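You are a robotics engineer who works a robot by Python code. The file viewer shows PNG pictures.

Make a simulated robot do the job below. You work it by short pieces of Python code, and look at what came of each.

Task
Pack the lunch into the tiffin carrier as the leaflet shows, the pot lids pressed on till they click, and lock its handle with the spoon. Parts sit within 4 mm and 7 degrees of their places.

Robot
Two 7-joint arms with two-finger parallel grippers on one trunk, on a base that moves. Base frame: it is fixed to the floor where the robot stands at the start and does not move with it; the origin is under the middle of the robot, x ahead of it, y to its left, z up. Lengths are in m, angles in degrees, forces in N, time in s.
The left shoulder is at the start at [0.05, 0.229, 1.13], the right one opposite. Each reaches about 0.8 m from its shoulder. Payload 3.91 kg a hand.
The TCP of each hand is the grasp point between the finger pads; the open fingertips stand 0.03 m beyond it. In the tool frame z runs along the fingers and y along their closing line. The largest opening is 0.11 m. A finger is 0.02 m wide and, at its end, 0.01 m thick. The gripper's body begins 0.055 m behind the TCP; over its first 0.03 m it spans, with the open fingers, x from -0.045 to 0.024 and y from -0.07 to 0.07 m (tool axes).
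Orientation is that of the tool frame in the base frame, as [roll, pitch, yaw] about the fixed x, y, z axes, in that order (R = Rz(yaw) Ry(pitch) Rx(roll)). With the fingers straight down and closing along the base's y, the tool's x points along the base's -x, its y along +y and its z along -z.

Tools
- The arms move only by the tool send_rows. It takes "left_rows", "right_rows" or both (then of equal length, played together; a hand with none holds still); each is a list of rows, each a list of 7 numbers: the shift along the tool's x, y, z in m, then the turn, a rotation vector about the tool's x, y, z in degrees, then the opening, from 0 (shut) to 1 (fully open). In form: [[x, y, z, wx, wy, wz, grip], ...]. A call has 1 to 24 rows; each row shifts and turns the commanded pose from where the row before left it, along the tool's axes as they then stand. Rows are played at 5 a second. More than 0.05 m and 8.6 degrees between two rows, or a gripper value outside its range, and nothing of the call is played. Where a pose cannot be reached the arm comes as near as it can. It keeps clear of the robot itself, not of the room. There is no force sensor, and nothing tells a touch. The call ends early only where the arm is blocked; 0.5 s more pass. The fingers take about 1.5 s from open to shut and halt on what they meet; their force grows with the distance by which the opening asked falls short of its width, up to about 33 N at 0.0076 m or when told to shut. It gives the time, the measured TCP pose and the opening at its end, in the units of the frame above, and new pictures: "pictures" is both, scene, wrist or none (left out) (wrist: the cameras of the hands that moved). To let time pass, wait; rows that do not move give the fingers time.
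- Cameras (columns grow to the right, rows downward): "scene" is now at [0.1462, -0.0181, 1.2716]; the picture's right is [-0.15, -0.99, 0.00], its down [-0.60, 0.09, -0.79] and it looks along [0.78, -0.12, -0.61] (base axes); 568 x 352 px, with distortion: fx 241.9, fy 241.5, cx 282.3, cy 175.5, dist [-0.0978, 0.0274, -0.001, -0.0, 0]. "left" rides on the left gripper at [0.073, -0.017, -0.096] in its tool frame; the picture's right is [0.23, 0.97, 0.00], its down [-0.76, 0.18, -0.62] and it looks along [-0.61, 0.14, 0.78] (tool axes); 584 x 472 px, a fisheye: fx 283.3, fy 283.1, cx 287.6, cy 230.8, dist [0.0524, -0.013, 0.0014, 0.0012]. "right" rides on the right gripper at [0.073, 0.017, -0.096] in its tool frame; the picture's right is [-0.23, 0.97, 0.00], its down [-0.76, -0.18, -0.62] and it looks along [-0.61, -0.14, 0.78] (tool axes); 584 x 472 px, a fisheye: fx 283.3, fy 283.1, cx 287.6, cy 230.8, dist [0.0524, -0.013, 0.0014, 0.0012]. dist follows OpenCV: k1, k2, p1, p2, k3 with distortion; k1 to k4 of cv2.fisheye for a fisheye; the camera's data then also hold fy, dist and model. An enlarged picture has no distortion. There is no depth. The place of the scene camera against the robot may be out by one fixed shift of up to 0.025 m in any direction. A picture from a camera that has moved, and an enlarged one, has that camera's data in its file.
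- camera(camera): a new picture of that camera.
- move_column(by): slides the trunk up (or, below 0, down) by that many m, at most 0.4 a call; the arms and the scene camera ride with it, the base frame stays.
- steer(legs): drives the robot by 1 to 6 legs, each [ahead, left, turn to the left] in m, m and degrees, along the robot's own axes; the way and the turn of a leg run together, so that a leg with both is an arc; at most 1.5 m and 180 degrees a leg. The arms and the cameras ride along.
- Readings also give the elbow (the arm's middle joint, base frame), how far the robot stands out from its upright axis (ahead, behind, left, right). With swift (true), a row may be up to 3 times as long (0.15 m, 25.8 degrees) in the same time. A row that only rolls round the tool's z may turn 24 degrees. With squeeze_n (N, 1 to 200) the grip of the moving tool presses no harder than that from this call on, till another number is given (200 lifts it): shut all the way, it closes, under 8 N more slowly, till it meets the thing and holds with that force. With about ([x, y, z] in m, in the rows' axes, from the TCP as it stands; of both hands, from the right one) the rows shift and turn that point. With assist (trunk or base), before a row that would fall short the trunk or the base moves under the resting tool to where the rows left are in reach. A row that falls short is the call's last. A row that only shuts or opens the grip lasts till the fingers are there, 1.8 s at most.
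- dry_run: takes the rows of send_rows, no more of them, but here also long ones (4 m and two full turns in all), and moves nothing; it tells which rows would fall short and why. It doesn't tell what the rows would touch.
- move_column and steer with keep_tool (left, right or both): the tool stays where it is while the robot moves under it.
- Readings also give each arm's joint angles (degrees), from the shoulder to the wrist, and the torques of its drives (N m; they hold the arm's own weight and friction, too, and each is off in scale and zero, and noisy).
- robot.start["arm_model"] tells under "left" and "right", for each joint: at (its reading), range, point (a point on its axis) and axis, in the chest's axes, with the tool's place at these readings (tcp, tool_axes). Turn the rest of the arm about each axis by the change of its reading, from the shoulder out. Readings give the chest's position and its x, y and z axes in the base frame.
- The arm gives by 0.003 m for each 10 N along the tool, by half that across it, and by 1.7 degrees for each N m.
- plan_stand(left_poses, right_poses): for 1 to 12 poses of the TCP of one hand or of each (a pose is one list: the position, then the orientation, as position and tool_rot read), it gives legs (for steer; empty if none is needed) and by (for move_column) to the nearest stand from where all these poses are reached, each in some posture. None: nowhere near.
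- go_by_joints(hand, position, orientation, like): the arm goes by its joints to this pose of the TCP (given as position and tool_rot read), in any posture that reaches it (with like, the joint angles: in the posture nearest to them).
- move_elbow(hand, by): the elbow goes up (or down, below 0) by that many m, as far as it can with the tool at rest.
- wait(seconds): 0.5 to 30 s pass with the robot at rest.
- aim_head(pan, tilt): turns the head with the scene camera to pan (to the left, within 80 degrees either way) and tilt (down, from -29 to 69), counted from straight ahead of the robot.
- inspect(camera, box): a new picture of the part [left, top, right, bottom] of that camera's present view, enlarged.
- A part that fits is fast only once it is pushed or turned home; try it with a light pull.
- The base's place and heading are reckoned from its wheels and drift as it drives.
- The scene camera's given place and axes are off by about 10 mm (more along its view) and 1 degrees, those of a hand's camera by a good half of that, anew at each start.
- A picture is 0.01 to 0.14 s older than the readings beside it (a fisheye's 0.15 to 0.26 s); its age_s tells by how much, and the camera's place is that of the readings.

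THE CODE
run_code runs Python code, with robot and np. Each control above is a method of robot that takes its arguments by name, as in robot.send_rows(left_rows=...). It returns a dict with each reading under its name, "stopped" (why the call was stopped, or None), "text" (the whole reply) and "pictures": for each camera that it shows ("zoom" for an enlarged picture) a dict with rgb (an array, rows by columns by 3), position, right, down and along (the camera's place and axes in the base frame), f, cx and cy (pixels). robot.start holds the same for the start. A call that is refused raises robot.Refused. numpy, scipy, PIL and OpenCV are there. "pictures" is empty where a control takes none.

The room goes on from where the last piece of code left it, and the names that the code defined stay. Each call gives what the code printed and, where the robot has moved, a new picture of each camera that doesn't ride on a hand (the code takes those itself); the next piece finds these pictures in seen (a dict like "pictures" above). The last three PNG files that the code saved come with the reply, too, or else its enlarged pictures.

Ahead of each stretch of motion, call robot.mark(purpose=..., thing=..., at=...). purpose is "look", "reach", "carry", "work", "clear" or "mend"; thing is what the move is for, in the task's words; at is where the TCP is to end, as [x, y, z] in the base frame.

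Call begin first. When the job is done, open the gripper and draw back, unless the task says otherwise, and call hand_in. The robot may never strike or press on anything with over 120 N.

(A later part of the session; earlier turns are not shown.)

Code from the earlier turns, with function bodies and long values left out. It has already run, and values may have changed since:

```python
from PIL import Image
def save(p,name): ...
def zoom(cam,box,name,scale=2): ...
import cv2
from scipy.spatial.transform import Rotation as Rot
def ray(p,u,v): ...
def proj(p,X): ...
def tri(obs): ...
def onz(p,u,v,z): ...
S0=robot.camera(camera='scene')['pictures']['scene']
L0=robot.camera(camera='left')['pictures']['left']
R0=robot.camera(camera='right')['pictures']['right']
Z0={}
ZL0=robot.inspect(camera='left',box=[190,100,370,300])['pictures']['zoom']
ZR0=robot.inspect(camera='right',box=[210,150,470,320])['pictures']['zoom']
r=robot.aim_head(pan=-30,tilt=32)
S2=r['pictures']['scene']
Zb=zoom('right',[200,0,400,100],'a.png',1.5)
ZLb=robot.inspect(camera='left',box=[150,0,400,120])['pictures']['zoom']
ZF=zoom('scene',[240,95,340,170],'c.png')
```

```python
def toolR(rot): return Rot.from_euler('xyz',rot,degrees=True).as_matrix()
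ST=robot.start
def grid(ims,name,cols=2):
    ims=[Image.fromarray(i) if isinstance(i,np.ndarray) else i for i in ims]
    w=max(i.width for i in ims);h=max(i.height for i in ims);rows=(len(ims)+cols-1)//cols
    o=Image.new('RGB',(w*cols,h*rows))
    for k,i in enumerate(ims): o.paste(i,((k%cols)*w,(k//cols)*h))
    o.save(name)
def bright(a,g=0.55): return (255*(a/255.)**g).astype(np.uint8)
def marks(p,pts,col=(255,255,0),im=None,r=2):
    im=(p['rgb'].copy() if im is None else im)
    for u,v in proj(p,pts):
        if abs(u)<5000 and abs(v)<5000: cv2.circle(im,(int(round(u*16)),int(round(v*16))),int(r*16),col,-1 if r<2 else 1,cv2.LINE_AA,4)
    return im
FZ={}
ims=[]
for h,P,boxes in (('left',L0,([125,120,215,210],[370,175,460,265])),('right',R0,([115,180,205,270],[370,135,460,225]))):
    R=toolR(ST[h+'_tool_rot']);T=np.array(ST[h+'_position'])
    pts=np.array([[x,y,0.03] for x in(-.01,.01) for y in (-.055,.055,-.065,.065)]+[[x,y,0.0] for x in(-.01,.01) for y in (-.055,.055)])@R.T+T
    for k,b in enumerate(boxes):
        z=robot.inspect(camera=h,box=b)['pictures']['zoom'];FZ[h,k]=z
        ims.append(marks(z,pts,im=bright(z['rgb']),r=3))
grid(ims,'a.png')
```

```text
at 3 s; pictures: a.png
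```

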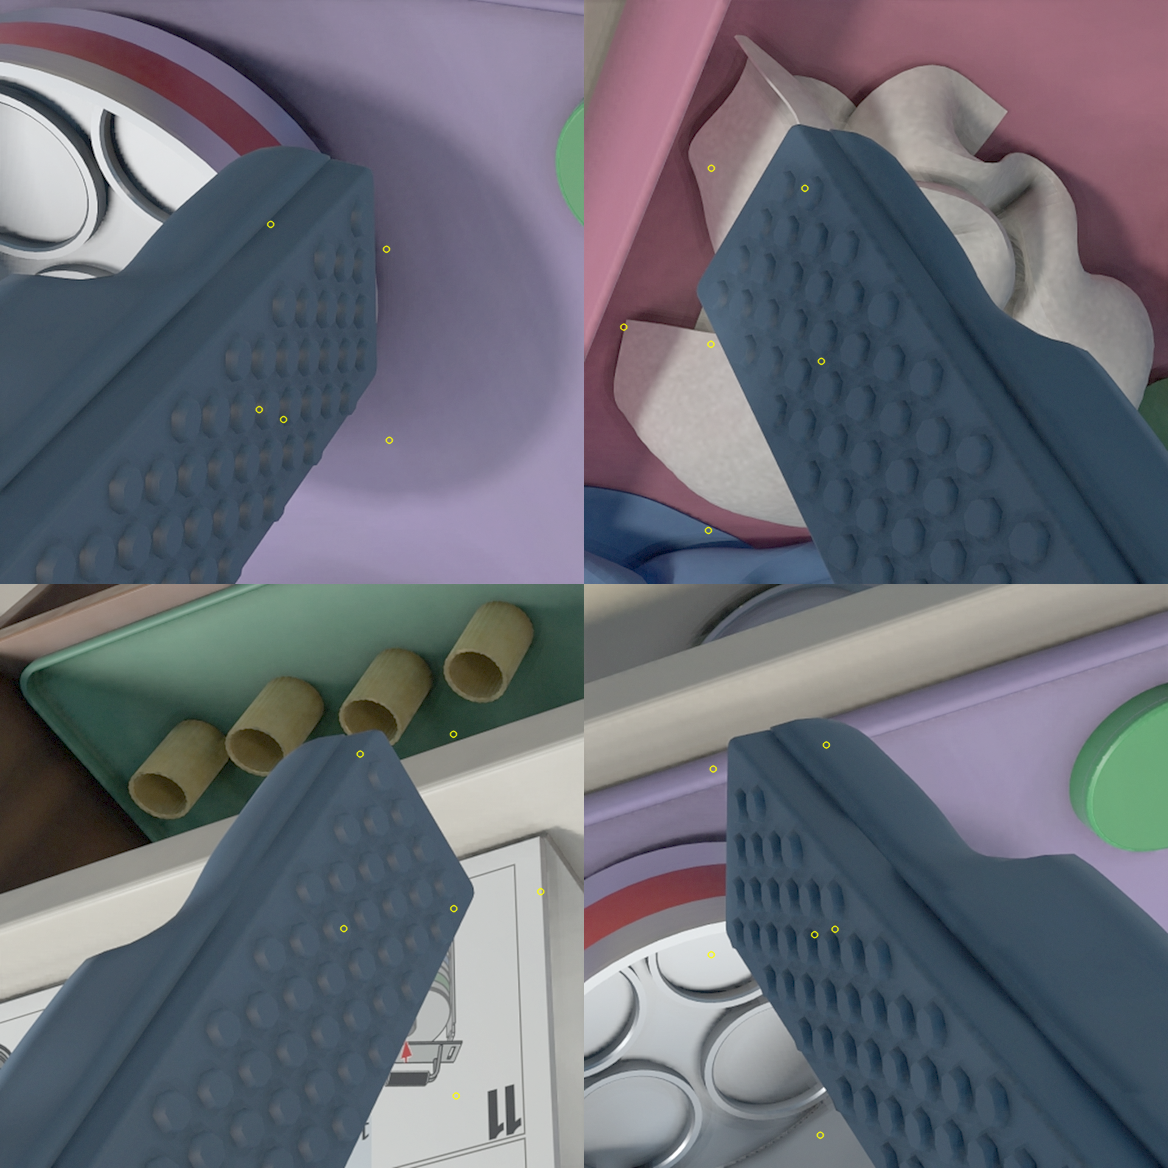

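```python
def up(p,s=2,g=None):
    a=p['rgb'] if isinstance(p,dict) else p
    if g: a=bright(a,g)
    return cv2.resize(a,None,fx=s,fy=s,interpolation=cv2.INTER_CUBIC)
Image.fromarray(up(Z0['A'])).save('a.png');Image.fromarray(up(Z0['D'])).save('b.png')
ZR1=robot.inspect(camera='right',box=[440,110,570,260])['pictures']['zoom']
ZL1=robot.inspect(camera='left',box=[0,100,130,260])['pictures']['zoom']
grid([ZR1['rgb'],ZL1['rgb']],'c.png')
```

```text
at 3 s; pictures: a.png, b.png, c.png
```

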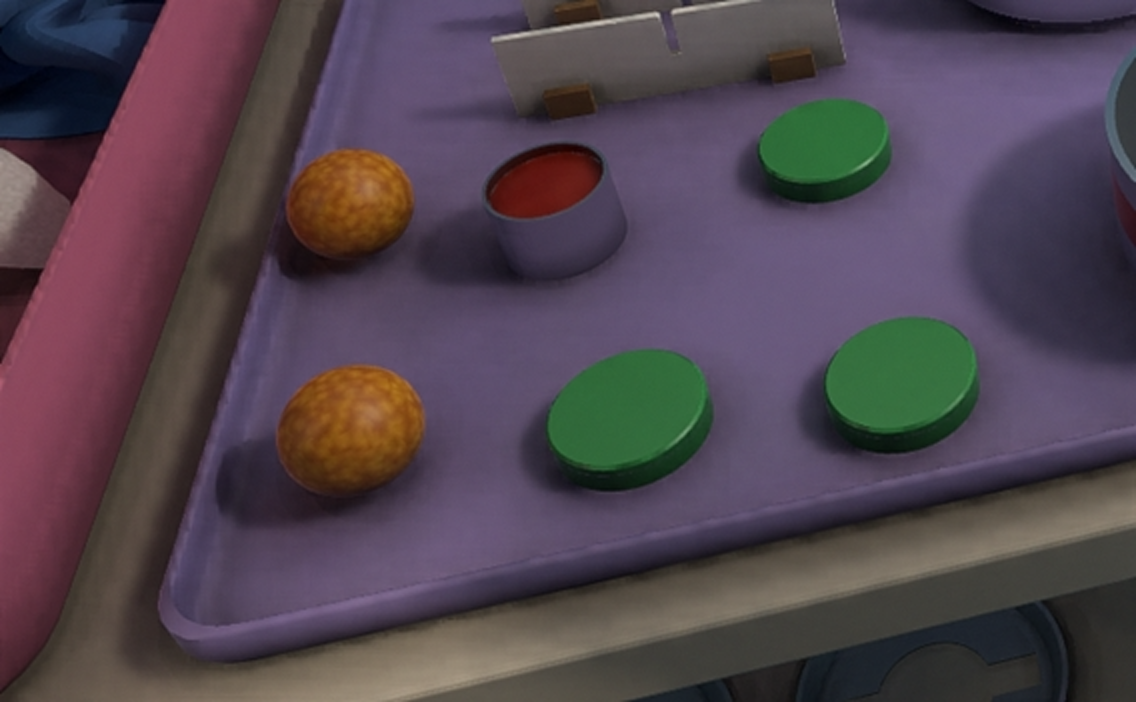

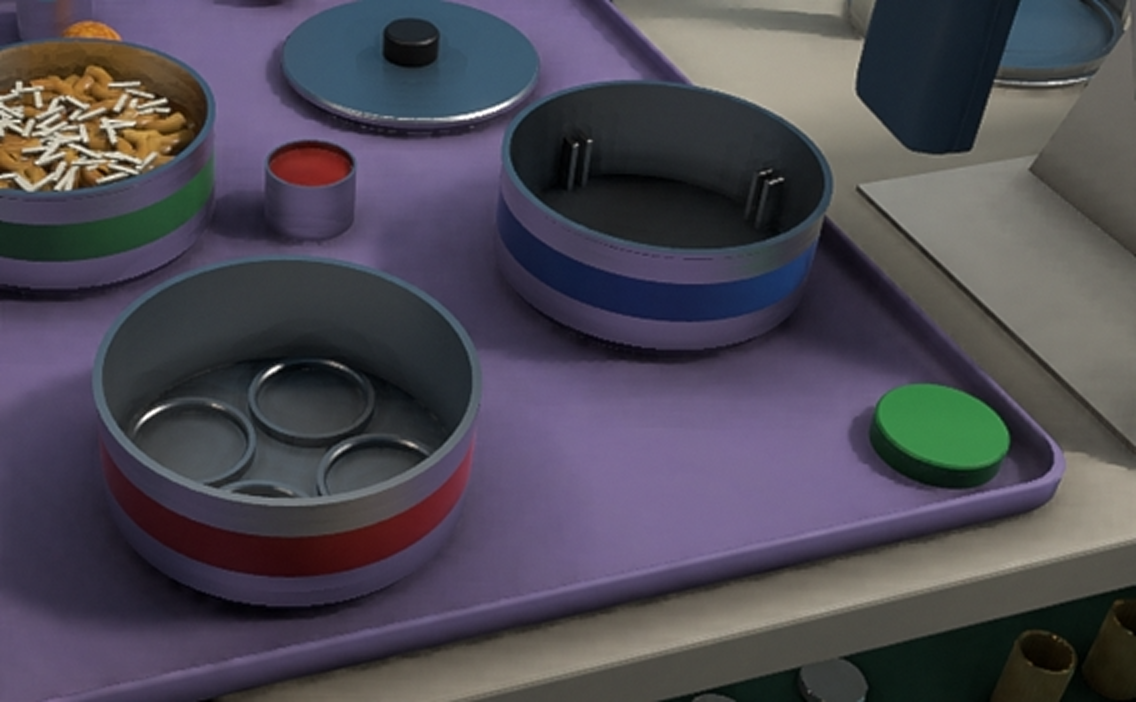

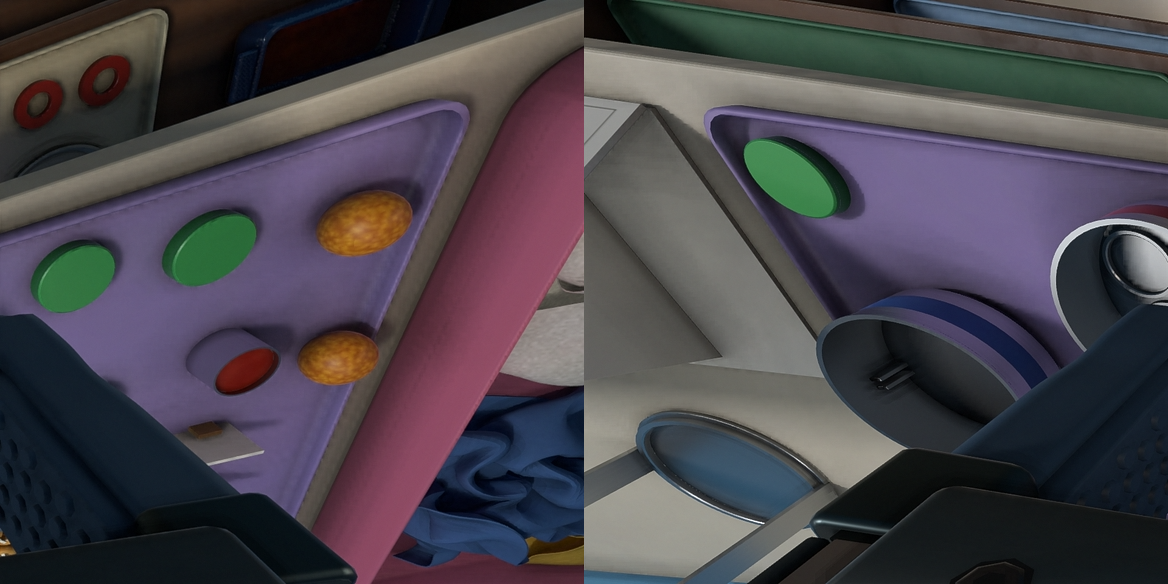

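```python
from scipy.optimize import least_squares
CAL={'left':np.zeros(6),'right':np.zeros(6),'scene':np.zeros(6)}; SH=np.zeros(3)
def tag(p,cam): p['cam']=cam; return p
for p in [S0,S2,ZF]+list(Z0.values()): tag(p,'scene')
for p in [L0,ZL0,ZL1,ZLb,FZ['left',0],FZ['left',1]]: tag(p,'left')
for p in [R0,ZR0,ZR1,Zb,FZ['right',0],FZ['right',1]]: tag(p,'right')
def fix(p,cal=None,sh=None):
    cal=CAL if cal is None else cal; sh=SH if sh is None else sh
    c=cal[p['cam']]; M=np.stack([p['right'],p['down'],p['along']],1)
    u,_,vt=np.linalg.svd(M); M=u@vt
    if 'M0' in p: M0=p['M0']
    else: M0=M
    q=dict(p); q['position']=np.array(p['position'])+M0@c[:3]+(sh if p['cam']=='scene' else 0)
    M2=Rot.from_rotvec(M0@c[3:]).as_matrix()@M
    q['right'],q['down'],q['along']=M2.T; return q
print(ZL0['along'],L0['along'],ZL1['along'])
Zs=tag(robot.inspect(camera='scene',box=[330,115,410,165])['pictures']['zoom'],'scene')
A,D=Z0['A'],Z0['D']
OBS=dict(ball1=[(A,351/2,430/2),(ZL0,439,194),(ZR1,365,223)],ball2=[(A,175,101.5),(ZL0,428,353),(ZR1,338,358)],
pot1=[(A,545/2,181/2),(ZL0,325,326),(ZR1,247,371)],lidA=[(A,314,205),(ZL0,301,159),(ZR1,213,250)],lidB=[(A,450.5,187.5),(ZL0,147,124),(ZR1,75,279)],
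lidC=[(A,411.5,70.5),(ZL0,177,316)],lidD=[(D,471,213),(ZR0,70,263),(ZL1,206,179)],div1L=[(A,246,19),(ZL0,344,434),(ZR1,263,452)],pot2=[(D,155,81.5),(ZR0,327,385)],
lfBack=[(D,429,93),(ZR0,75,396)],fold=[(D,515,85),(ZL1,138,356)])
FO=[('left',FZ['left',0],1,-1,373,172),('left',FZ['left',0],-1,-1,377,374),('left',FZ['left',1],1,1,211,124),('left',FZ['left',1],-1,1,113,291),
('right',FZ['right',0],1,-1,383,148),('right',FZ['right',0],-1,-1,474,309),('right',FZ['right',1],1,1,145,156),('right',FZ['right',1],-1,1,143,354),
('right',Zs,-1,-1,16,250),('right',Zs,1,-1,86,290.5)]
names=list(OBS)
def unpack(x): return {'left':x[:6],'right':x[6:12],'scene':x[12:18]},x[18:21],x[21:24],x[24:].reshape(-1,3)
def res(x):
    cal,sh,fg,X=unpack(x);r=[]
    for n,Xi in zip(names,X):
        for p,u,v in OBS[n]: r+=list((proj(fix(p,cal,sh),Xi)[0]-[u,v])/1.2)
    for h,p,sx,sy,u,v in FO:
        P=np.array(ST[h+'_position'])+toolR(ST[h+'_tool_rot'])@np.array([sx*(.01+fg[0]),sy*(.055+fg[1]),.03+fg[2]])
        r+=list((proj(fix(p,cal,sh),P)[0]-[u,v])/3)
    for h in('left','right'): r+=list(cal[h][:3]/.004)+list(cal[h][3:]/np.radians(.5))
    r+=list(cal['scene'][:3]/.008)+list(cal['scene'][3:]/np.radians(.8))+list(sh/.012)+list(fg/.001)
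    return np.array(r)
x0=np.r_[np.zeros(24),np.concatenate([tri(OBS[n])[0] for n in names])]
s=least_squares(res,x0,x_scale=.001);cal,sh,fg,X=unpack(s.x)
print(s.cost,np.round(res(s.x),1))
for k in cal: print(k,cal[k][:3],np.degrees(cal[k][3:]))
print(sh,fg)
for n,Xi in zip(names,X): print(n,Xi)
CAL={k:v.copy() for k,v in cal.items()};SH=sh.copy()
```

```text
[ 0.6078  0.1424 -0.7812] [ 0.6078  0.1424 -0.7812] [ 0.6078  0.1425 -0.7813]
11.89501626180933 [-0.2 -0.4  0.1 -0.3 -0.2  0.   0.1  0.2 -0.1  0.2  0.1 -0.1  0.2 -0.1
  0.2 -0.2  0.   0.1 -0.2 -0.1 -0.1 -0.  -0.1 -0.1 -0.2 -0.2  0.1 -0.1
 -0.2 -0.1  0.1 -0.1  0.1 -0.1  0.2  0.1  0.2  0.  -0.   0.1  0.1  0.4
 -0.2  0.4  0.2 -0.1  0.3  0.6  0.3  0.6 -0.5 -0.6 -0.6 -0.7 -0.   0.1
 -0.   0.1  0.2 -0.3 -0.   0.5 -0.2  0.1 -0.1 -0.2 -0.7 -0.1  0.8 -0.
  0.   0.6  0.  -0.5  0.1  0.1  0.1  0.  -0.8  1.   1.7 -0.4 -0.2 -0.8
  0.9  0.2  1.6  0.4 -0.7  0.2  1.1 -0.1  1.2 -0.1  0.6  0.5  0.5 -0.7
 -1.2 -0.2  1.7 -0.6]
left [-0.003   0.0038  0.0067] [-0.2129 -0.1173 -0.3841]
right [0.0037 0.0008 0.0063] [ 0.1827 -0.3539  0.1029]
scene [ 0.009  -0.0012  0.0095] [-0.0548  0.4658  0.4155]
[ 0.0065 -0.0078 -0.014 ] [-0.0002  0.0017 -0.0006]
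ball1 [0.4927 0.1789 0.8838]
ball2 [0.5934 0.207  0.8824]
pot1 [0.5814 0.1394 0.8934]
lidA [0.4951 0.105  0.8745]
lidB [0.4955 0.0251 0.8746]
lidC [0.6064 0.0542 0.8768]
lidD [ 0.5292 -0.3429  0.8764]
div1L [0.6549 0.1696 0.9002]
pot2 [ 0.7113 -0.1478  0.8925]
lfBack [ 0.7094 -0.4038  0.8558]
fold [ 0.6956 -0.479   0.8644]
at 3 s; pictures: 042_zoom.png
```

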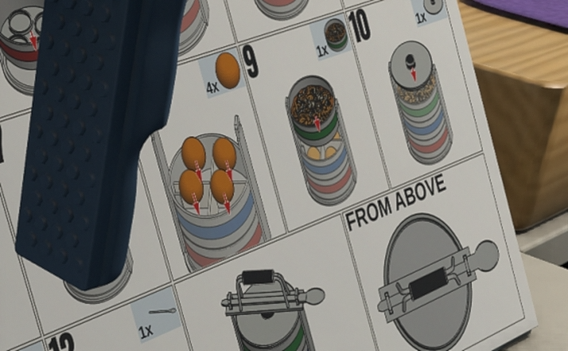

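```python
def circ(c,r,n=72,a0=0,a1=360):
    a=np.radians(np.linspace(a0,a1,n,endpoint=False)); return np.stack([c[0]+r*np.cos(a),c[1]+r*np.sin(a),np.full(n,c[2])],1)
def fitc_pts(obs,z=None,r=None,z0=0.9):
    # obs: list of (pic,[(u,v),..]) points on a level circle
    rays=[ray(fix(p),u,v) for p,uv in obs for u,v in uv]
    O=np.array([a for a,b in rays]);Dd=np.array([b for a,b in rays])
    def P(zz): return O+Dd*((zz-O[:,2])/Dd[:,2])[:,None]
    m=P(z if z else z0).mean(0)
    def f(x):
        zz=z if z else x[2]; rr=r if r else x[3]; Q=P(zz)
        return np.hypot(Q[:,0]-x[0],Q[:,1]-x[1])-rr
    s=least_squares(f,[m[0],m[1],z if z else z0,r if r else .04],x_scale=.001); return s.x,np.abs(f(s.x)).max()
h=lambda L:[(u/2,v/2) for u,v in L]
print('red',fitc_pts([(D,h([(93,385),(287,256),(482,385),(290,505),(150,290),(430,295),(150,472),(430,470)])),(ZR0,[(290,270),(355,325),(305,305),(330,208),(303,235),(420,308)]),(ZL1,[(467,275),(485,330),(500,222)])]))
print('blue',fitc_pts([(D,h([(502,155),(650,81),(833,180),(690,257),(560,226),(790,238)])),(ZR0,[(106,383),(180,337),(252,385),(130,422),(125,350),(235,355)]),(ZL1,[(233,352),(290,308),(270,410),(380,333)])]))
print('frame',fitc_pts([(ZF,h([(580,438),(455,470),(680,452)])),(ZL1,[(53,438),(100,412),(180,440),(240,485),(120,500),(175,522)])],z0=.87))
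Image.fromarray(up(Z0['B'])).save('a.png');Image.fromarray(up(Z0['C'])).save('b.png')
ZL2=tag(robot.inspect(camera='left',box=[0,195,70,300])['pictures']['zoom'],'left');Image.fromarray(up(ZL2)).save('c.png')
```

```text
red (array([ 0.5497, -0.1083,  0.9187,  0.0638]), np.float64(0.0020689904621152486))
blue (array([ 0.6538, -0.2799,  0.9156,  0.0652]), np.float64(0.009829764655285594))
frame (array([ 0.8291, -0.5306,  0.8702,  0.0688]), np.float64(0.0017152920484508893))
at 3 s; pictures: a.png, b.png, c.png
```

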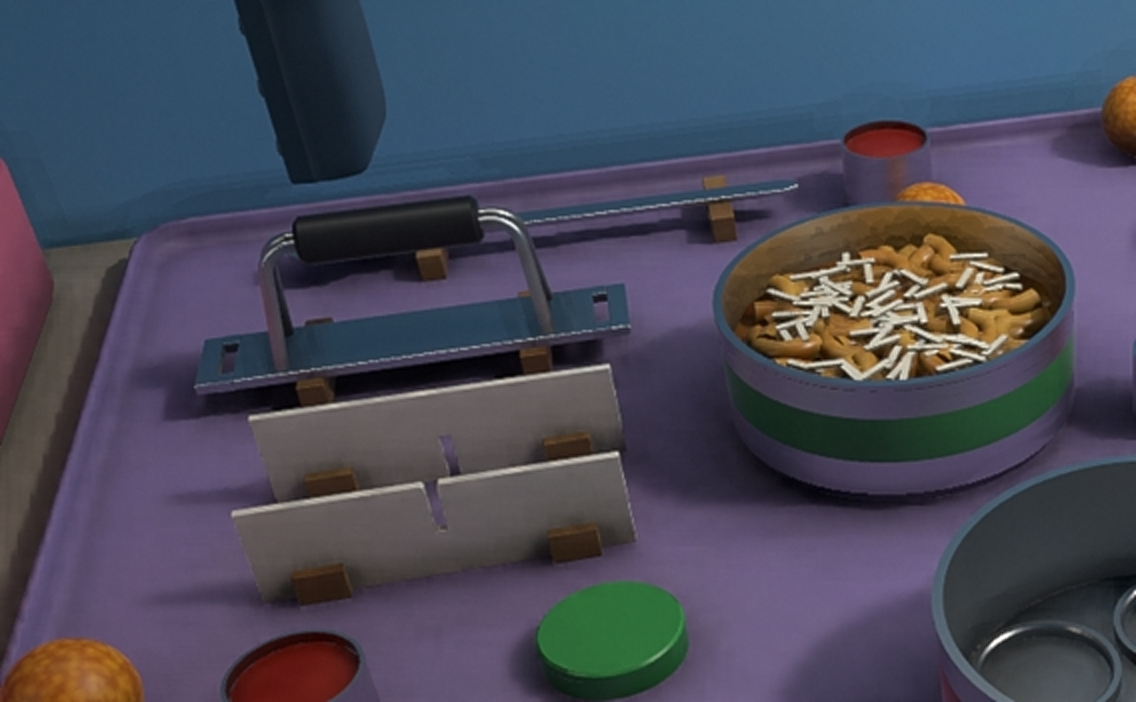

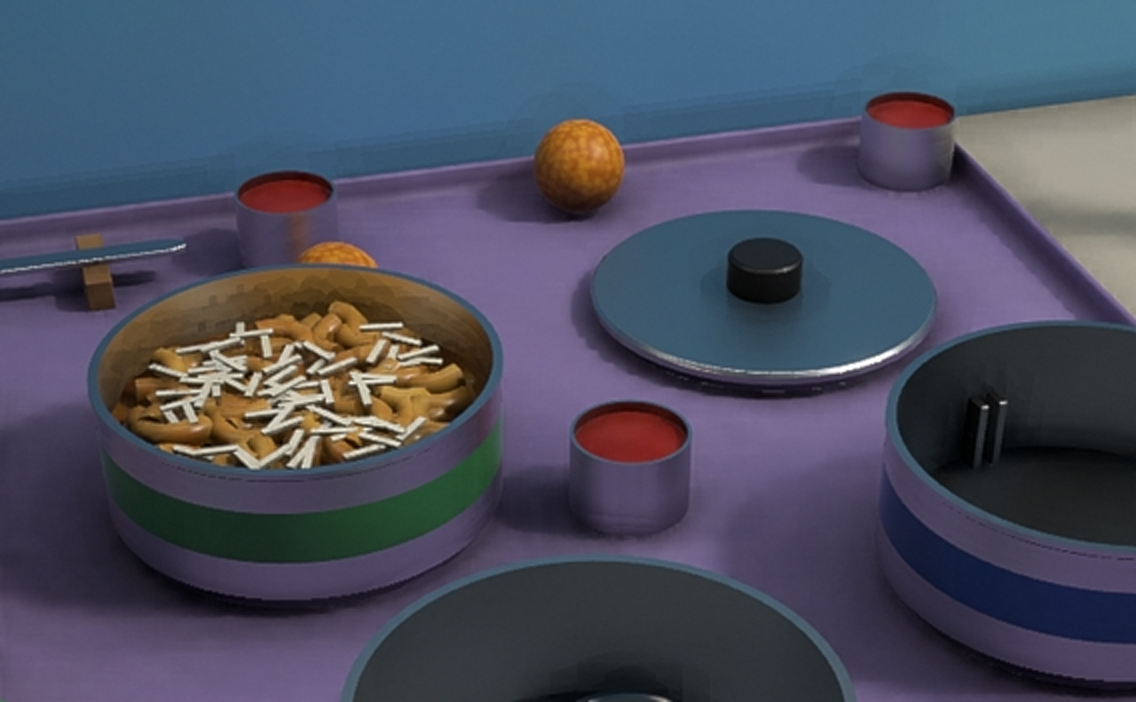

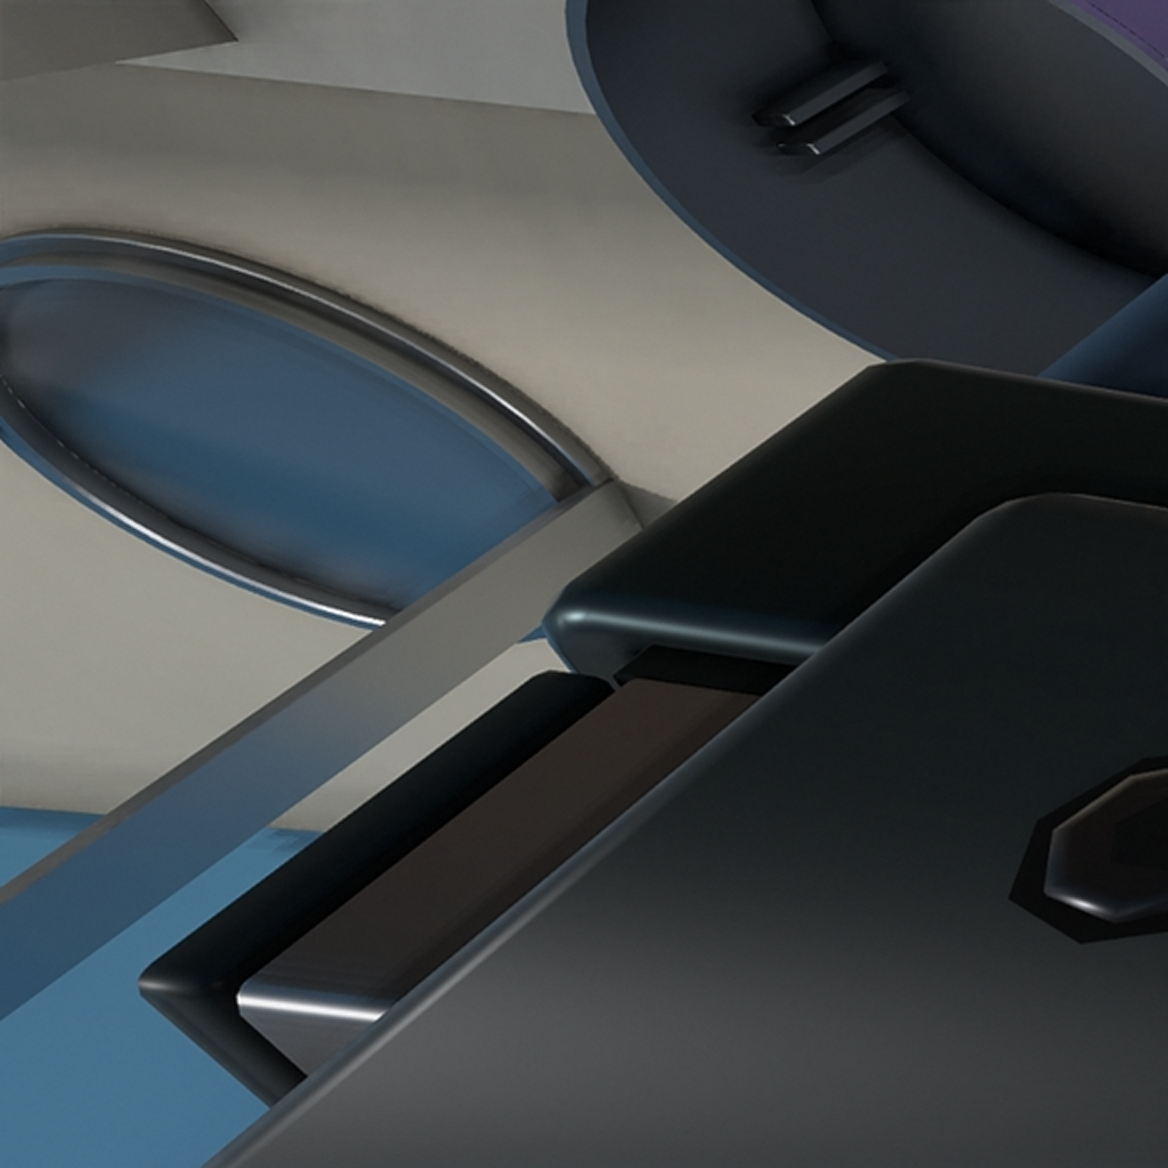

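```python
B,C=Z0['B'],Z0['C']
def oz(p,u,v,z,s=2): return onz(fix(p),u/s,v/s,z)
ang=np.radians(6.1); nt=lambda P:np.array([P[0]*np.cos(ang)+P[1]*np.sin(ang),-P[0]*np.sin(ang)+P[1]*np.cos(ang),P[2]])
M=dict(zip(names,X))
M.update(red=np.array([.5497,-.1083,.9187]),blue=np.array([.6538,-.2799,.917]),frame=np.array([.8291,-.5306,.87]),
 green=oz(C,296,368,.918),toplid=oz(C,763,290,.875),knob=oz(C,764,255,.893),pot3=oz(C,285,192,.893),pot4=oz(C,910,110,.893),ball3=oz(C,579,166,.883),ball4=oz(C,336,288,.883),
 div1R=oz(B,618,454,.9),div2L=oz(B,250,417,.9),div2R=oz(B,610,367,.9),hFL=oz(B,196,387,.882),hFR=oz(B,630,326,.882),hBL=oz(B,205,340,.882),hBR=oz(B,625,285,.882),sptip=oz(B,797,185,.88),spmid=oz(B,530,217,.88),
 trayFL=oz(A,180,630,.872),trayFR=oz(D,1060,470,.872),trayBL=oz(B,145,230,.872),trayBR=oz(C,945,125,.872),edgeA=oz(A,700,645,.858),edgeD=oz(D,1000,590,.858),wall=oz(C,1050,102,.858),lfFL=onz(fix(S0),418,198,.858),lfFR=onz(fix(S0),531,172,.858),upL=oz(ZF,452,567,.858),upL2=oz(ZL2,613,480,.86),upL3=oz(ZL2,645,530,.86))
for k,v in M.items(): print(k,v,nt(v))
# upright top and leaflet top
def vert(p,u,v,xy):
    o,d=ray(fix(p),u,v); t=((np.array(xy)-o[:2])@d[:2])/(d[:2]@d[:2]); return o+t*d
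print('upright top',vert(ZF,432/2,90/2,[.82,-.46]), 'shoulder',vert(ZF,448/2,152/2,[.81,-.46]))
print('leaf top left',tri([(fix(S0),410,68.5),(fix(S2),289,96)]))
print('leaf top right',tri([(fix(S0),531,62),(fix(S2),385,78)]))
```

```text
ball1 [0.4927 0.1789 0.8838] [0.5089 0.1255 0.8838]
ball2 [0.5934 0.207  0.8824] [0.6121 0.1428 0.8824]
pot1 [0.5814 0.1394 0.8934] [0.5929 0.0768 0.8934]
lidA [0.4951 0.105  0.8745] [0.5035 0.0518 0.8745]
lidB [0.4955 0.0251 0.8746] [ 0.4953 -0.0277  0.8746]
lidC [0.6064 0.0542 0.8768] [ 0.6088 -0.0106  0.8768]
lidD [ 0.5292 -0.3429  0.8764] [ 0.4898 -0.3972  0.8764]
div1L [0.6549 0.1696 0.9002] [0.6692 0.0991 0.9002]
pot2 [ 0.7113 -0.1478  0.8925] [ 0.6915 -0.2226  0.8925]
lfBack [ 0.7094 -0.4038  0.8558] [ 0.6625 -0.4769  0.8558]
fold [ 0.6956 -0.479   0.8644] [ 0.6408 -0.5502  0.8644]
red [ 0.5497 -0.1083  0.9187] [ 0.5351 -0.1661  0.9187]
blue [ 0.6538 -0.2799  0.917 ] [ 0.6204 -0.3478  0.917 ]
frame [ 0.8291 -0.5306  0.87  ] [ 0.768  -0.6157  0.87  ]
green [ 0.7259 -0.0447  0.918 ] [ 0.717  -0.1215  0.918 ]
toplid [ 0.8263 -0.22    0.875 ] [ 0.7983 -0.3066  0.875 ]
knob [ 0.8199 -0.2178  0.893 ] [ 0.7921 -0.3037  0.893 ]
pot3 [ 0.8996 -0.0493  0.893 ] [ 0.8892 -0.1446  0.893 ]
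pot4 [ 0.9324 -0.3066  0.893 ] [ 0.8945 -0.404   0.893 ]
ball3 [ 0.924  -0.1675  0.883 ] [ 0.9009 -0.2647  0.883 ]
ball4 [ 0.8392 -0.0634  0.883 ] [ 0.8277 -0.1522  0.883 ]
div1R [0.6677 0.0514 0.9   ] [ 0.6694 -0.0199  0.9   ]
div2L [0.7102 0.1759 0.9   ] [0.7248 0.0994 0.9   ]
div2R [0.7217 0.0571 0.9   ] [ 0.7237 -0.0199  0.9   ]
hFL [0.7616 0.2102 0.882 ] [0.7797 0.1281 0.882 ]
hFR [0.7784 0.056  0.882 ] [ 0.78  -0.027  0.882]
hBL [0.7947 0.2145 0.882 ] [0.813  0.1288 0.882 ]
hBR [0.8101 0.0595 0.882 ] [ 0.8118 -0.0269  0.882 ]
sptip [ 0.888  -0.0094  0.88  ] [ 0.882  -0.1037  0.88  ]
spmid [0.8775 0.1027 0.88  ] [0.8834 0.0089 0.88  ]
trayFL [0.441 0.211 0.872] [0.4609 0.1629 0.872 ]
trayFR [ 0.5057 -0.3756  0.872 ] [ 0.4629 -0.4272  0.872 ]
trayBL [0.9082 0.267  0.872 ] [0.9314 0.1689 0.872 ]
trayBR [ 0.9602 -0.3327  0.872 ] [ 0.9194 -0.4329  0.872 ]
edgeA [0.4234 0.0794 0.858 ] [0.4295 0.0339 0.858 ]
edgeD [ 0.4688 -0.3361  0.858 ] [ 0.4304 -0.384   0.858 ]
wall [ 1.0055 -0.3981  0.858 ] [ 0.9575 -0.5027  0.858 ]
lfFL [ 0.5198 -0.4318  0.858 ] [ 0.4709 -0.4845  0.858 ]
lfFR [ 0.5584 -0.8451  0.858 ] [ 0.4654 -0.8997  0.858 ]
upL [ 0.8349 -0.4681  0.858 ] [ 0.7805 -0.5542  0.858 ]
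upL2 [ 0.8324 -0.4694  0.86  ] [ 0.7778 -0.5552  0.86  ]
upL3 [ 0.8513 -0.4701  0.86  ] [ 0.7965 -0.5579  0.86  ]
upright top [ 0.8224 -0.4557  1.0515] shoulder [ 0.8122 -0.456   1.0325]
leaf top left (array([ 0.6072, -0.3698,  1.136 ]), [0.003095133323627933, 0.003095133323628085])
leaf top right (array([ 0.73  , -0.85  ,  1.1189]), [0.003394128647012734, 0.0033941286470133853])
at 3 s; pictures: none, as the robot has not moved
```

```python
G=tag(robot.inspect(camera='scene',box=[200,0,420,190])['pictures']['zoom'],'scene')
R=toolR(ST['right_tool_rot']);T=np.array(ST['right_position'])
def drawl(im,p,P,col,s=1,closed=False,t=1):
    uv=proj(p,P); uv=(uv+.5)*s-.5
    cv2.polylines(im,[np.clip(np.round(uv*16),-1e6,1e6).astype(np.int32)],closed,col,t,cv2.LINE_AA,4)
im=up(G,2.5,g=.5)
g=fix(G)
for z in(-.055,-.085,-.115,-.135):
    drawl(im,g,np.array([[.024,-.07,z],[.024,.07,z],[-.045,.07,z],[-.045,-.07,z]])@R.T+T,(255,255,0),2.5,True)
drawl(im,g,np.array([[.073,.017,-.096],[.073,.017,-.1]])@R.T+T,(255,0,0),2.5,t=5)
Image.fromarray(im).save('a.png')
G2=tag(robot.inspect(camera='scene',box=[0,100,110,230])['pictures']['zoom'],'scene')
Image.fromarray(up(G,2.5,g=.5)).save('b.png')
```

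```text
at 3 s; pictures: a.png, b.png
```

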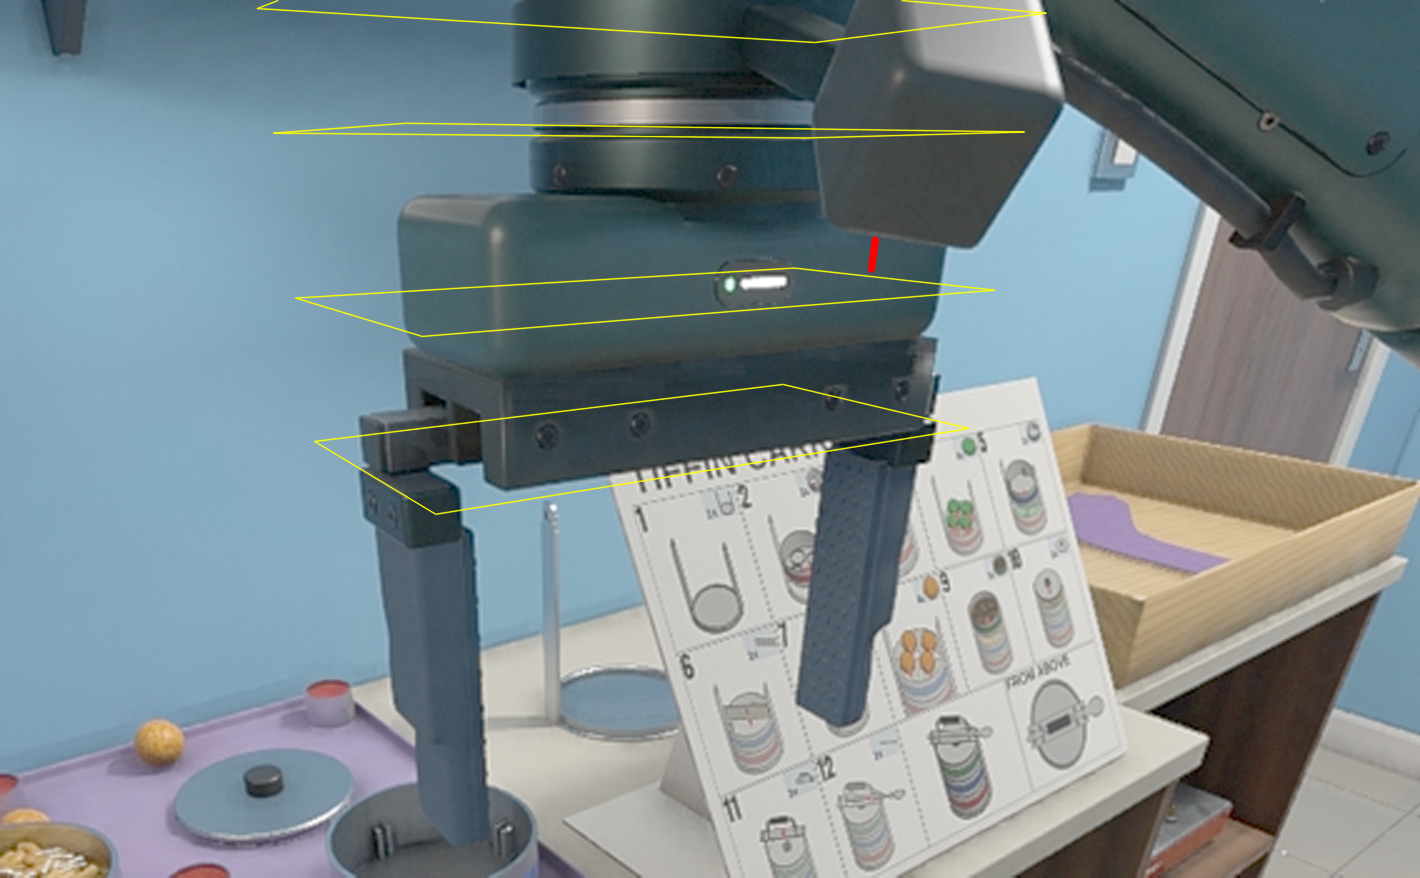

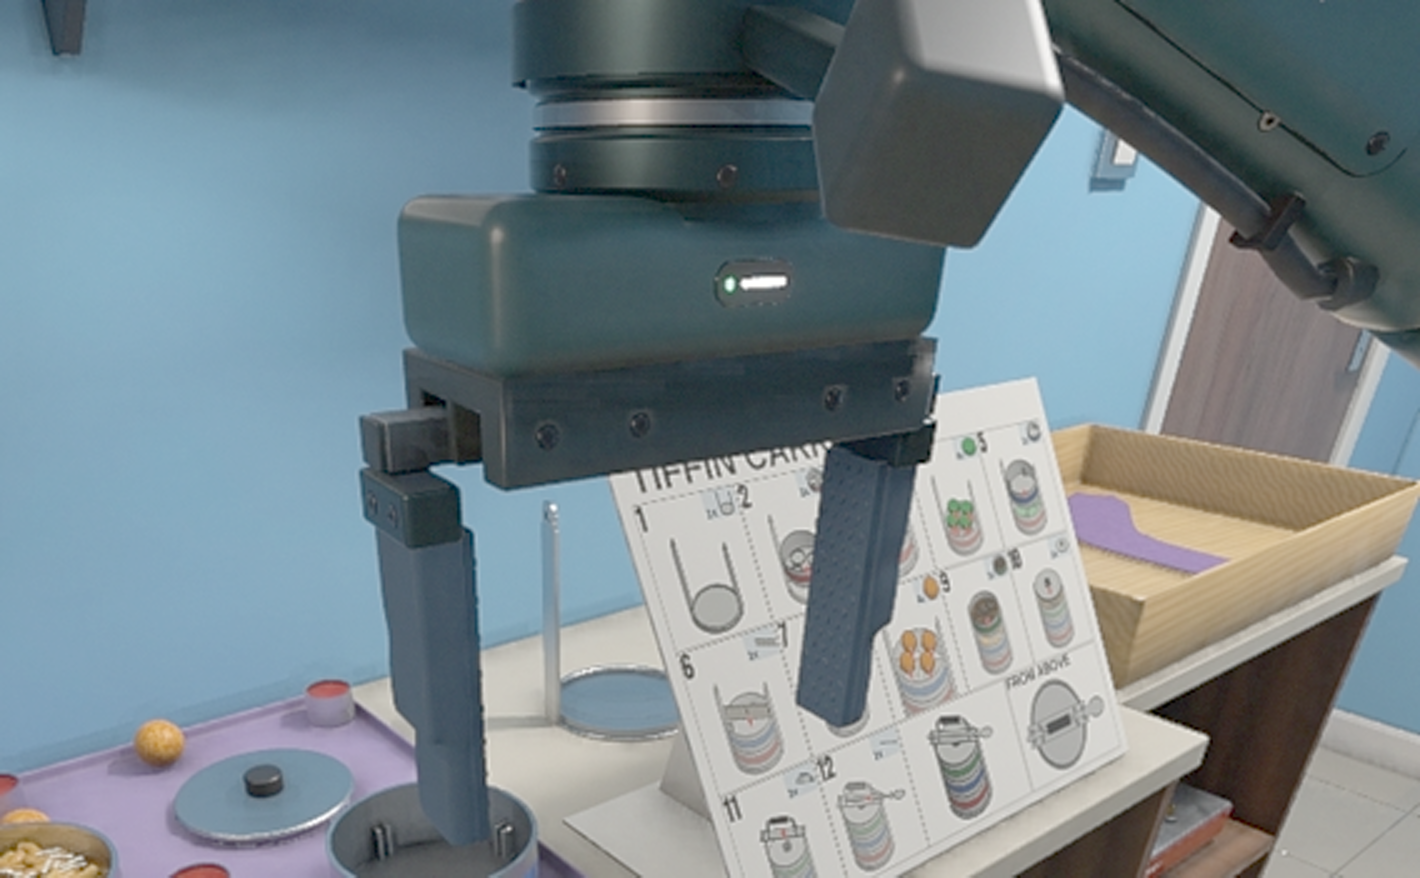

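```python
def onplane(p,u,v,n,d):
    o,r=ray(p,u,v); n=np.array(n,float); return o+r*(d-o@n)/(r@n)
for nme,(u,v,xx) in dict(tealL=(498,235,.024),tealLbot=(500,370,.024),tealTop=(640,200,.024),tealR=(943,255,.024),railBL=(503,489,.02),railTR=(935,340,.02),cylL=(532,150,0),cyl2L=(514,60,0),fingTipOut=(420,805,-.01),fingStep=(392,700,-.01)).items():
    P=onplane(g,u/2.5,v/2.5,R[:,0],R[:,0]@T+xx); print(nme,R.T@(P-T))
tv=np.array([-np.sin(ang),np.cos(ang),0]);nv=np.array([np.cos(ang),np.sin(ang),0])
print('leaf TL',nt(onplane(g,609/2.5,475/2.5,tv,-.4845)),'TR',nt(onplane(g,1035/2.5,377/2.5,tv,-.90)))
AM=ST['arm_model']
def rotm(a,t):
    K=np.array([[0,-a[2],a[1]],[a[2],0,-a[0]],[-a[1],a[0],0]]); return np.eye(3)+np.sin(t)*K+(1-np.cos(t))*K@K
MD={h:dict(at=np.radians(AM[h]['at']),rng=np.radians(AM[h]['range']),P=np.array(AM[h]['point']),A=np.array([np.array(a)/np.linalg.norm(a) for a in AM[h]['axis']]),tcp=np.array(AM[h]['tcp']),R=np.array(AM[h]['tool_axes']).T) for h in AM}
def fk(h,q,full=False):
    m=MD[h];Rr=np.eye(3);t=np.zeros(3);Ps=[];As=[]
    for i in range(7):
        Ps.append(Rr@m['P'][i]+t);As.append(Rr@m['A'][i])
        Ri=rotm(m['A'][i],q[i]-m['at'][i]); t=t+Rr@(m['P'][i]-Ri@m['P'][i]);Rr=Rr@Ri
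    if full: return Rr@m['tcp']+t,Rr@m['R'],np.array(Ps),np.array(As)
    return Rr@m['tcp']+t,Rr@m['R']
def ik(h,p,Rt,q0=None,margin=3,it=80):
    m=MD[h];q=m['at'].copy() if q0 is None else np.array(q0,float);lo=m['rng'][:,0]+np.radians(margin);hi=m['rng'][:,1]-np.radians(margin);q=np.clip(q,lo,hi)
    for k in range(it):
        x,Rr,Ps,As=fk(h,q,True);e=np.r_[p-x,.2*Rot.from_matrix(Rt@Rr.T).as_rotvec()]
        if np.linalg.norm(e)<2e-4: break
        J=np.vstack([np.cross(As,x-Ps).T,.2*As.T]); 
        for _ in range(3):
            dq=J.T@np.linalg.solve(J@J.T+4e-4*np.eye(6),e)
            bad=((q<=lo+1e-9)&(dq<0))|((q>=hi-1e-9)&(dq>0))
            if not bad.any(): break
            J=J*(~bad)
        q=np.clip(q+dq*min(1,.3/np.abs(dq).max()),lo,hi)
    return q,np.linalg.norm(e)
def TR(yaw=0,tilt=0,side=0):
    # yaw 0: camera side (+x) toward the robot. tilt>0: hand leans toward its camera side (fingers point away from it)
    return Rot.from_euler('z',yaw,degrees=True).as_matrix()@np.diag([-1.,1,-1])@Rot.from_euler('y',-tilt,degrees=True).as_matrix()@Rot.from_euler('x',side,degrees=True).as_matrix()
print(TR(0,20)[:,2])
for h in MD:
    q=MD[h]['at'].copy();q[3]=np.radians(2);x,_,Ps,_=fk(h,q,True);print(np.linalg.norm(Ps[5]-Ps[1]))
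    q[3]=np.radians(20);x,_,Ps,_=fk(h,q,True);print(np.linalg.norm(Ps[5]-Ps[1]))
    q[3]=np.radians(144);x,_,Ps,_=fk(h,q,True);print(np.linalg.norm(Ps[5]-Ps[1]))
```

```text
tealL [ 0.024   0.0548 -0.0994]
tealLbot [ 0.024   0.0554 -0.0783]
tealTop [ 0.024   0.0264 -0.104 ]
tealR [ 0.024  -0.052  -0.0925]
railBL [ 0.02    0.0538 -0.0562]
railTR [ 0.02   -0.0582 -0.0747]
cylL [-0.      0.0349 -0.1116]
cyl2L [ 0.      0.0382 -0.1251]
fingTipOut [-0.01    0.0657  0.0273]
fingStep [-0.01    0.0701 -0.0029]
leaf TL [ 0.6276 -0.4845  1.1077] TR [ 0.6207 -0.9     1.1207]
[ 0.342   0.     -0.9397]
0.6105705075570184
0.607647138242569
0.2267320223371307
0.6105548884359742
0.607649557275519
0.22683522374460516
at 3 s; pictures: none, as the robot has not moved
```

```python
rng=np.random.default_rng(0)
def best_ik(h,pc,Rt,n=6):
    out=[]
    for k in range(n):
        q0=MD[h]['at'].copy()
        if k: q0=q0+rng.normal(0,.5,7)
        q0[6]=rng.uniform(-2.5,2.5)
        q,e=ik(h,pc,Rt,q0,it=50)
        if e<1e-3: return q
    return None
W=np.array([.545,-.185,0])
poses={}
def tipp(tip,Rt): return np.array(tip)-.03*Rt[:,2]
for a in (45,135,225,315):
    d=np.array([np.cos(np.radians(a)),np.sin(np.radians(a)),0])
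    for sgn in (1,-1):
        Rt=TR(a if sgn==1 else a+180,18*sgn)
        for h in('left','right'): poses[f'pot{a}_{sgn}_{h}']=(h,tipp(W+.034*d+[0,0,.89],Rt),Rt)
poses['frame']=('right',np.array([.787,-.556,1.04]),TR(12));poses['frameUp']=('right',np.array([.787,-.556,1.12]),TR(12))
poses['pot3']=('right',tipp([.889,-.145,.877],TR(10,18)),TR(10,18));poses['pot4']=('right',tipp([.8945,-.404,.877],TR(-10,18)),TR(-10,18))
poses['spoon']=('left',np.array([.882,.06,.90]),TR(90));poses['handle']=('left',np.array([.796,.05,.95]),TR(90));poses['handleTop']=('left',W+[0,0,1.16],TR(90));poses['handleTop2']=('left',W+[0,0,1.16],TR(-90))
poses['ball1']=('left',np.array([.509,.1255,.90]),TR(0));poses['lidD']=('right',np.array([.49,-.397,.90]),TR(0));poses['toplid']=('right',np.array([.795,-.305,.91]),TR(0))
for nr,tr,dz in((.23,-.09,.05),(.23,-.09,.10),(.25,-.09,.12),(.25,-.09,.15)):
    ch=np.array([nr,tr,1.1306+dz])
    print((nr,tr,dz),'fail:',[k for k,(h,p,Rt) in poses.items() if best_ik(h,p-ch,Rt) is None])
```

```text
(0.23, -0.09, 0.05) fail: ['spoon']
(0.23, -0.09, 0.1) fail: ['spoon']
(0.25, -0.09, 0.12) fail: []
(0.25, -0.09, 0.15) fail: ['spoon']
at 3 s; pictures: none, as the robot has not moved
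```

```python
robot.mark(purpose='reach',thing='tiffin carrier frame and tins',at=[0.3486,-0.2265,1.265])
r=robot.move_column(by=0.11);print(r['text']);ST1=r
def shot(cam,box=None):
    p=(robot.camera(camera=cam)['pictures'][cam] if box is None else robot.inspect(camera=cam,box=[float(b) for b in box])['pictures']['zoom'])
    return tag(p,cam)
L1=shot('left');R1=shot('right');S3=shot('scene')
KL=shot('left',[150,0,400,120]);KR=shot('right',[200,0,450,120])
grid([L1['rgb'],R1['rgb']],'a.png');grid([bright(KL['rgb'],.7),bright(KR['rgb'],.7)],'b.png')
```

```text
time_s: 4.6
left_position: [0.4063, 0.0967, 1.275]
left_tool_rot: [-180.0, 0.0, -180.0]
left_opening: 0.11
left_joint angles: [115.0, 28.5, -80.2, 95.1, -65.0, 108.6, -107.3]
left_joint torques: [11.48, 0.49, 4.98, -2.09, -0.04, 0.09, 0.06]
left_elbow: [0.3025, 0.3583, 1.3636]
right_position: [0.3506, -0.2265, 1.2635]
right_tool_rot: [-180.0, -0.1, -180.0]
right_opening: 0.1101
right_joint angles: [112.0, 53.9, -73.3, 113.4, -62.2, 115.0, -112.3]
right_joint torques: [10.47, -1.88, 5.07, -2.26, 0.09, 0.11, 0.03]
right_elbow: [0.2328, -0.4694, 1.3184]
trunk travel left (down, up): [-0.46, 0.043]
robot x, y, heading: [-0.0001, -0.0025, 0.1]
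stands out: [0.451, 0.295, 0.424, 0.535]
chest position: [0.0011, -0.0005, 1.2394]
chest axes: [[1.0, 0.0, -0.0002], [0.0, 1.0, 0.0], [0.0002, 0.0, 1.0]]
head pan, tilt: [-30.0, 32.0]
at 5 s; pictures: scene, a.png, b.png
```

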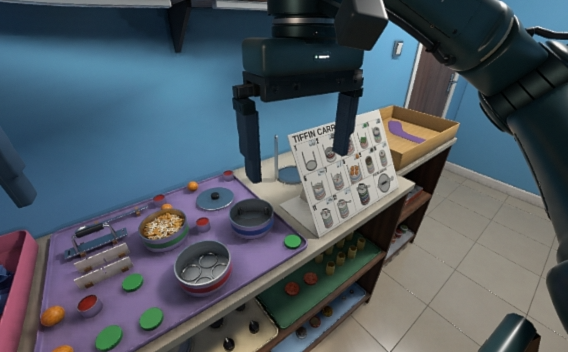

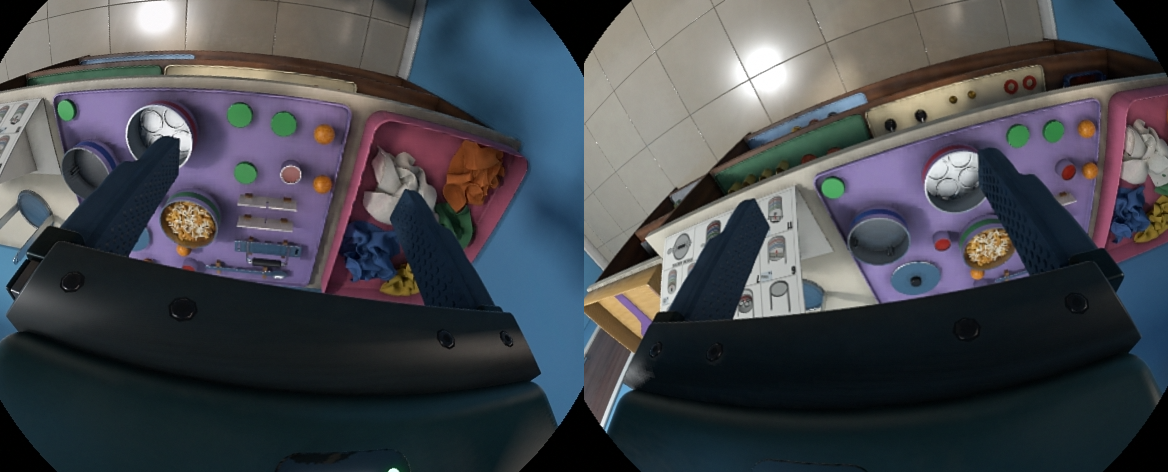

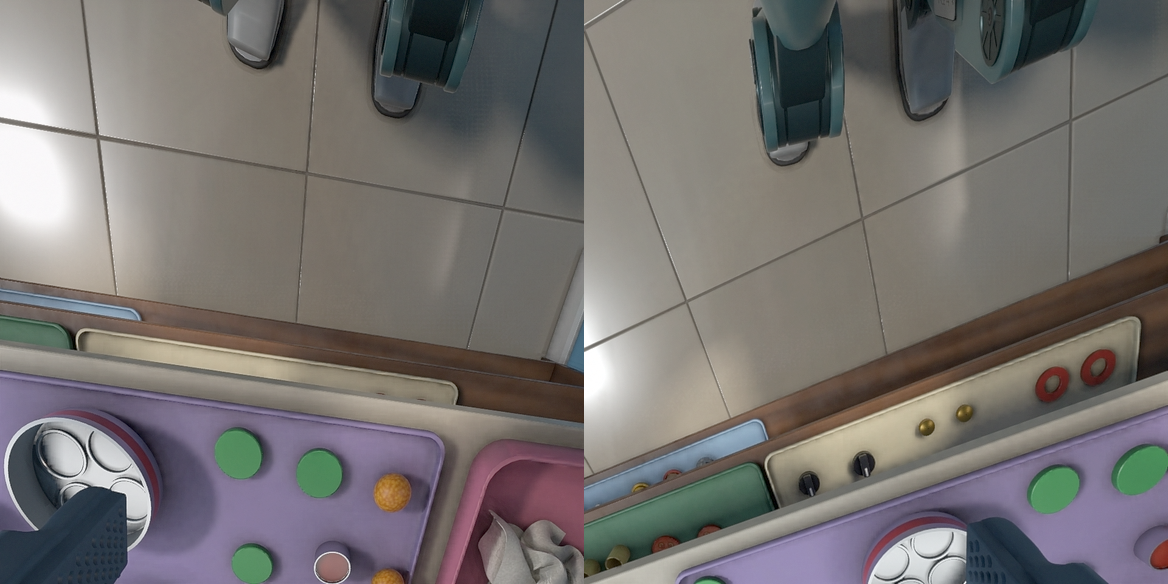

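```python
print('knee',tri([(fix(KL),382,76),(fix(KR),997-584,83)]))
print('toe',nt(onz(fix(KL),395,117,0.02)),nt(onz(fix(KR),790-584,165,.02)))
print('left wall',nt(onz(fix(KL),545,355,0.0)),nt(onz(fix(KL),580,250,0.0)))
Sh=shot('scene',[90,0,290,100]);Image.fromarray(up(Sh,2,.6)).save('a.png')
Image.fromarray(up(S0['rgb'][:120,150:420],4,.6)).save('b.png')
print(nt(onplane(fix(S3),181,52,nv,.9575)))
Z1={}
for n,(c,b) in dict(a=('left',[200,180,330,300]),b=('left',[0,90,130,250]),c=('right',[220,190,350,320]),d=('right',[310,190,440,310]),e=('left',[120,90,220,270])).items(): Z1[n]=shot(c,b)
grid([bright(Z1[k]['rgb'],.7) for k in 'abcd'],'c.png')
```

```text
knee (array([0.1478, 0.0961, 0.4578]), [0.002167043421011816, 0.0021670434210118213])
toe [0.1081 0.1335 0.02  ] [ 0.0834 -0.1508  0.02  ]
left wall [0.4325 0.5692 0.    ] [0.2416 0.5661 0.    ]
[ 0.9575 -0.3258  1.319 ]
at 5 s; pictures: a.png, b.png, c.png
```

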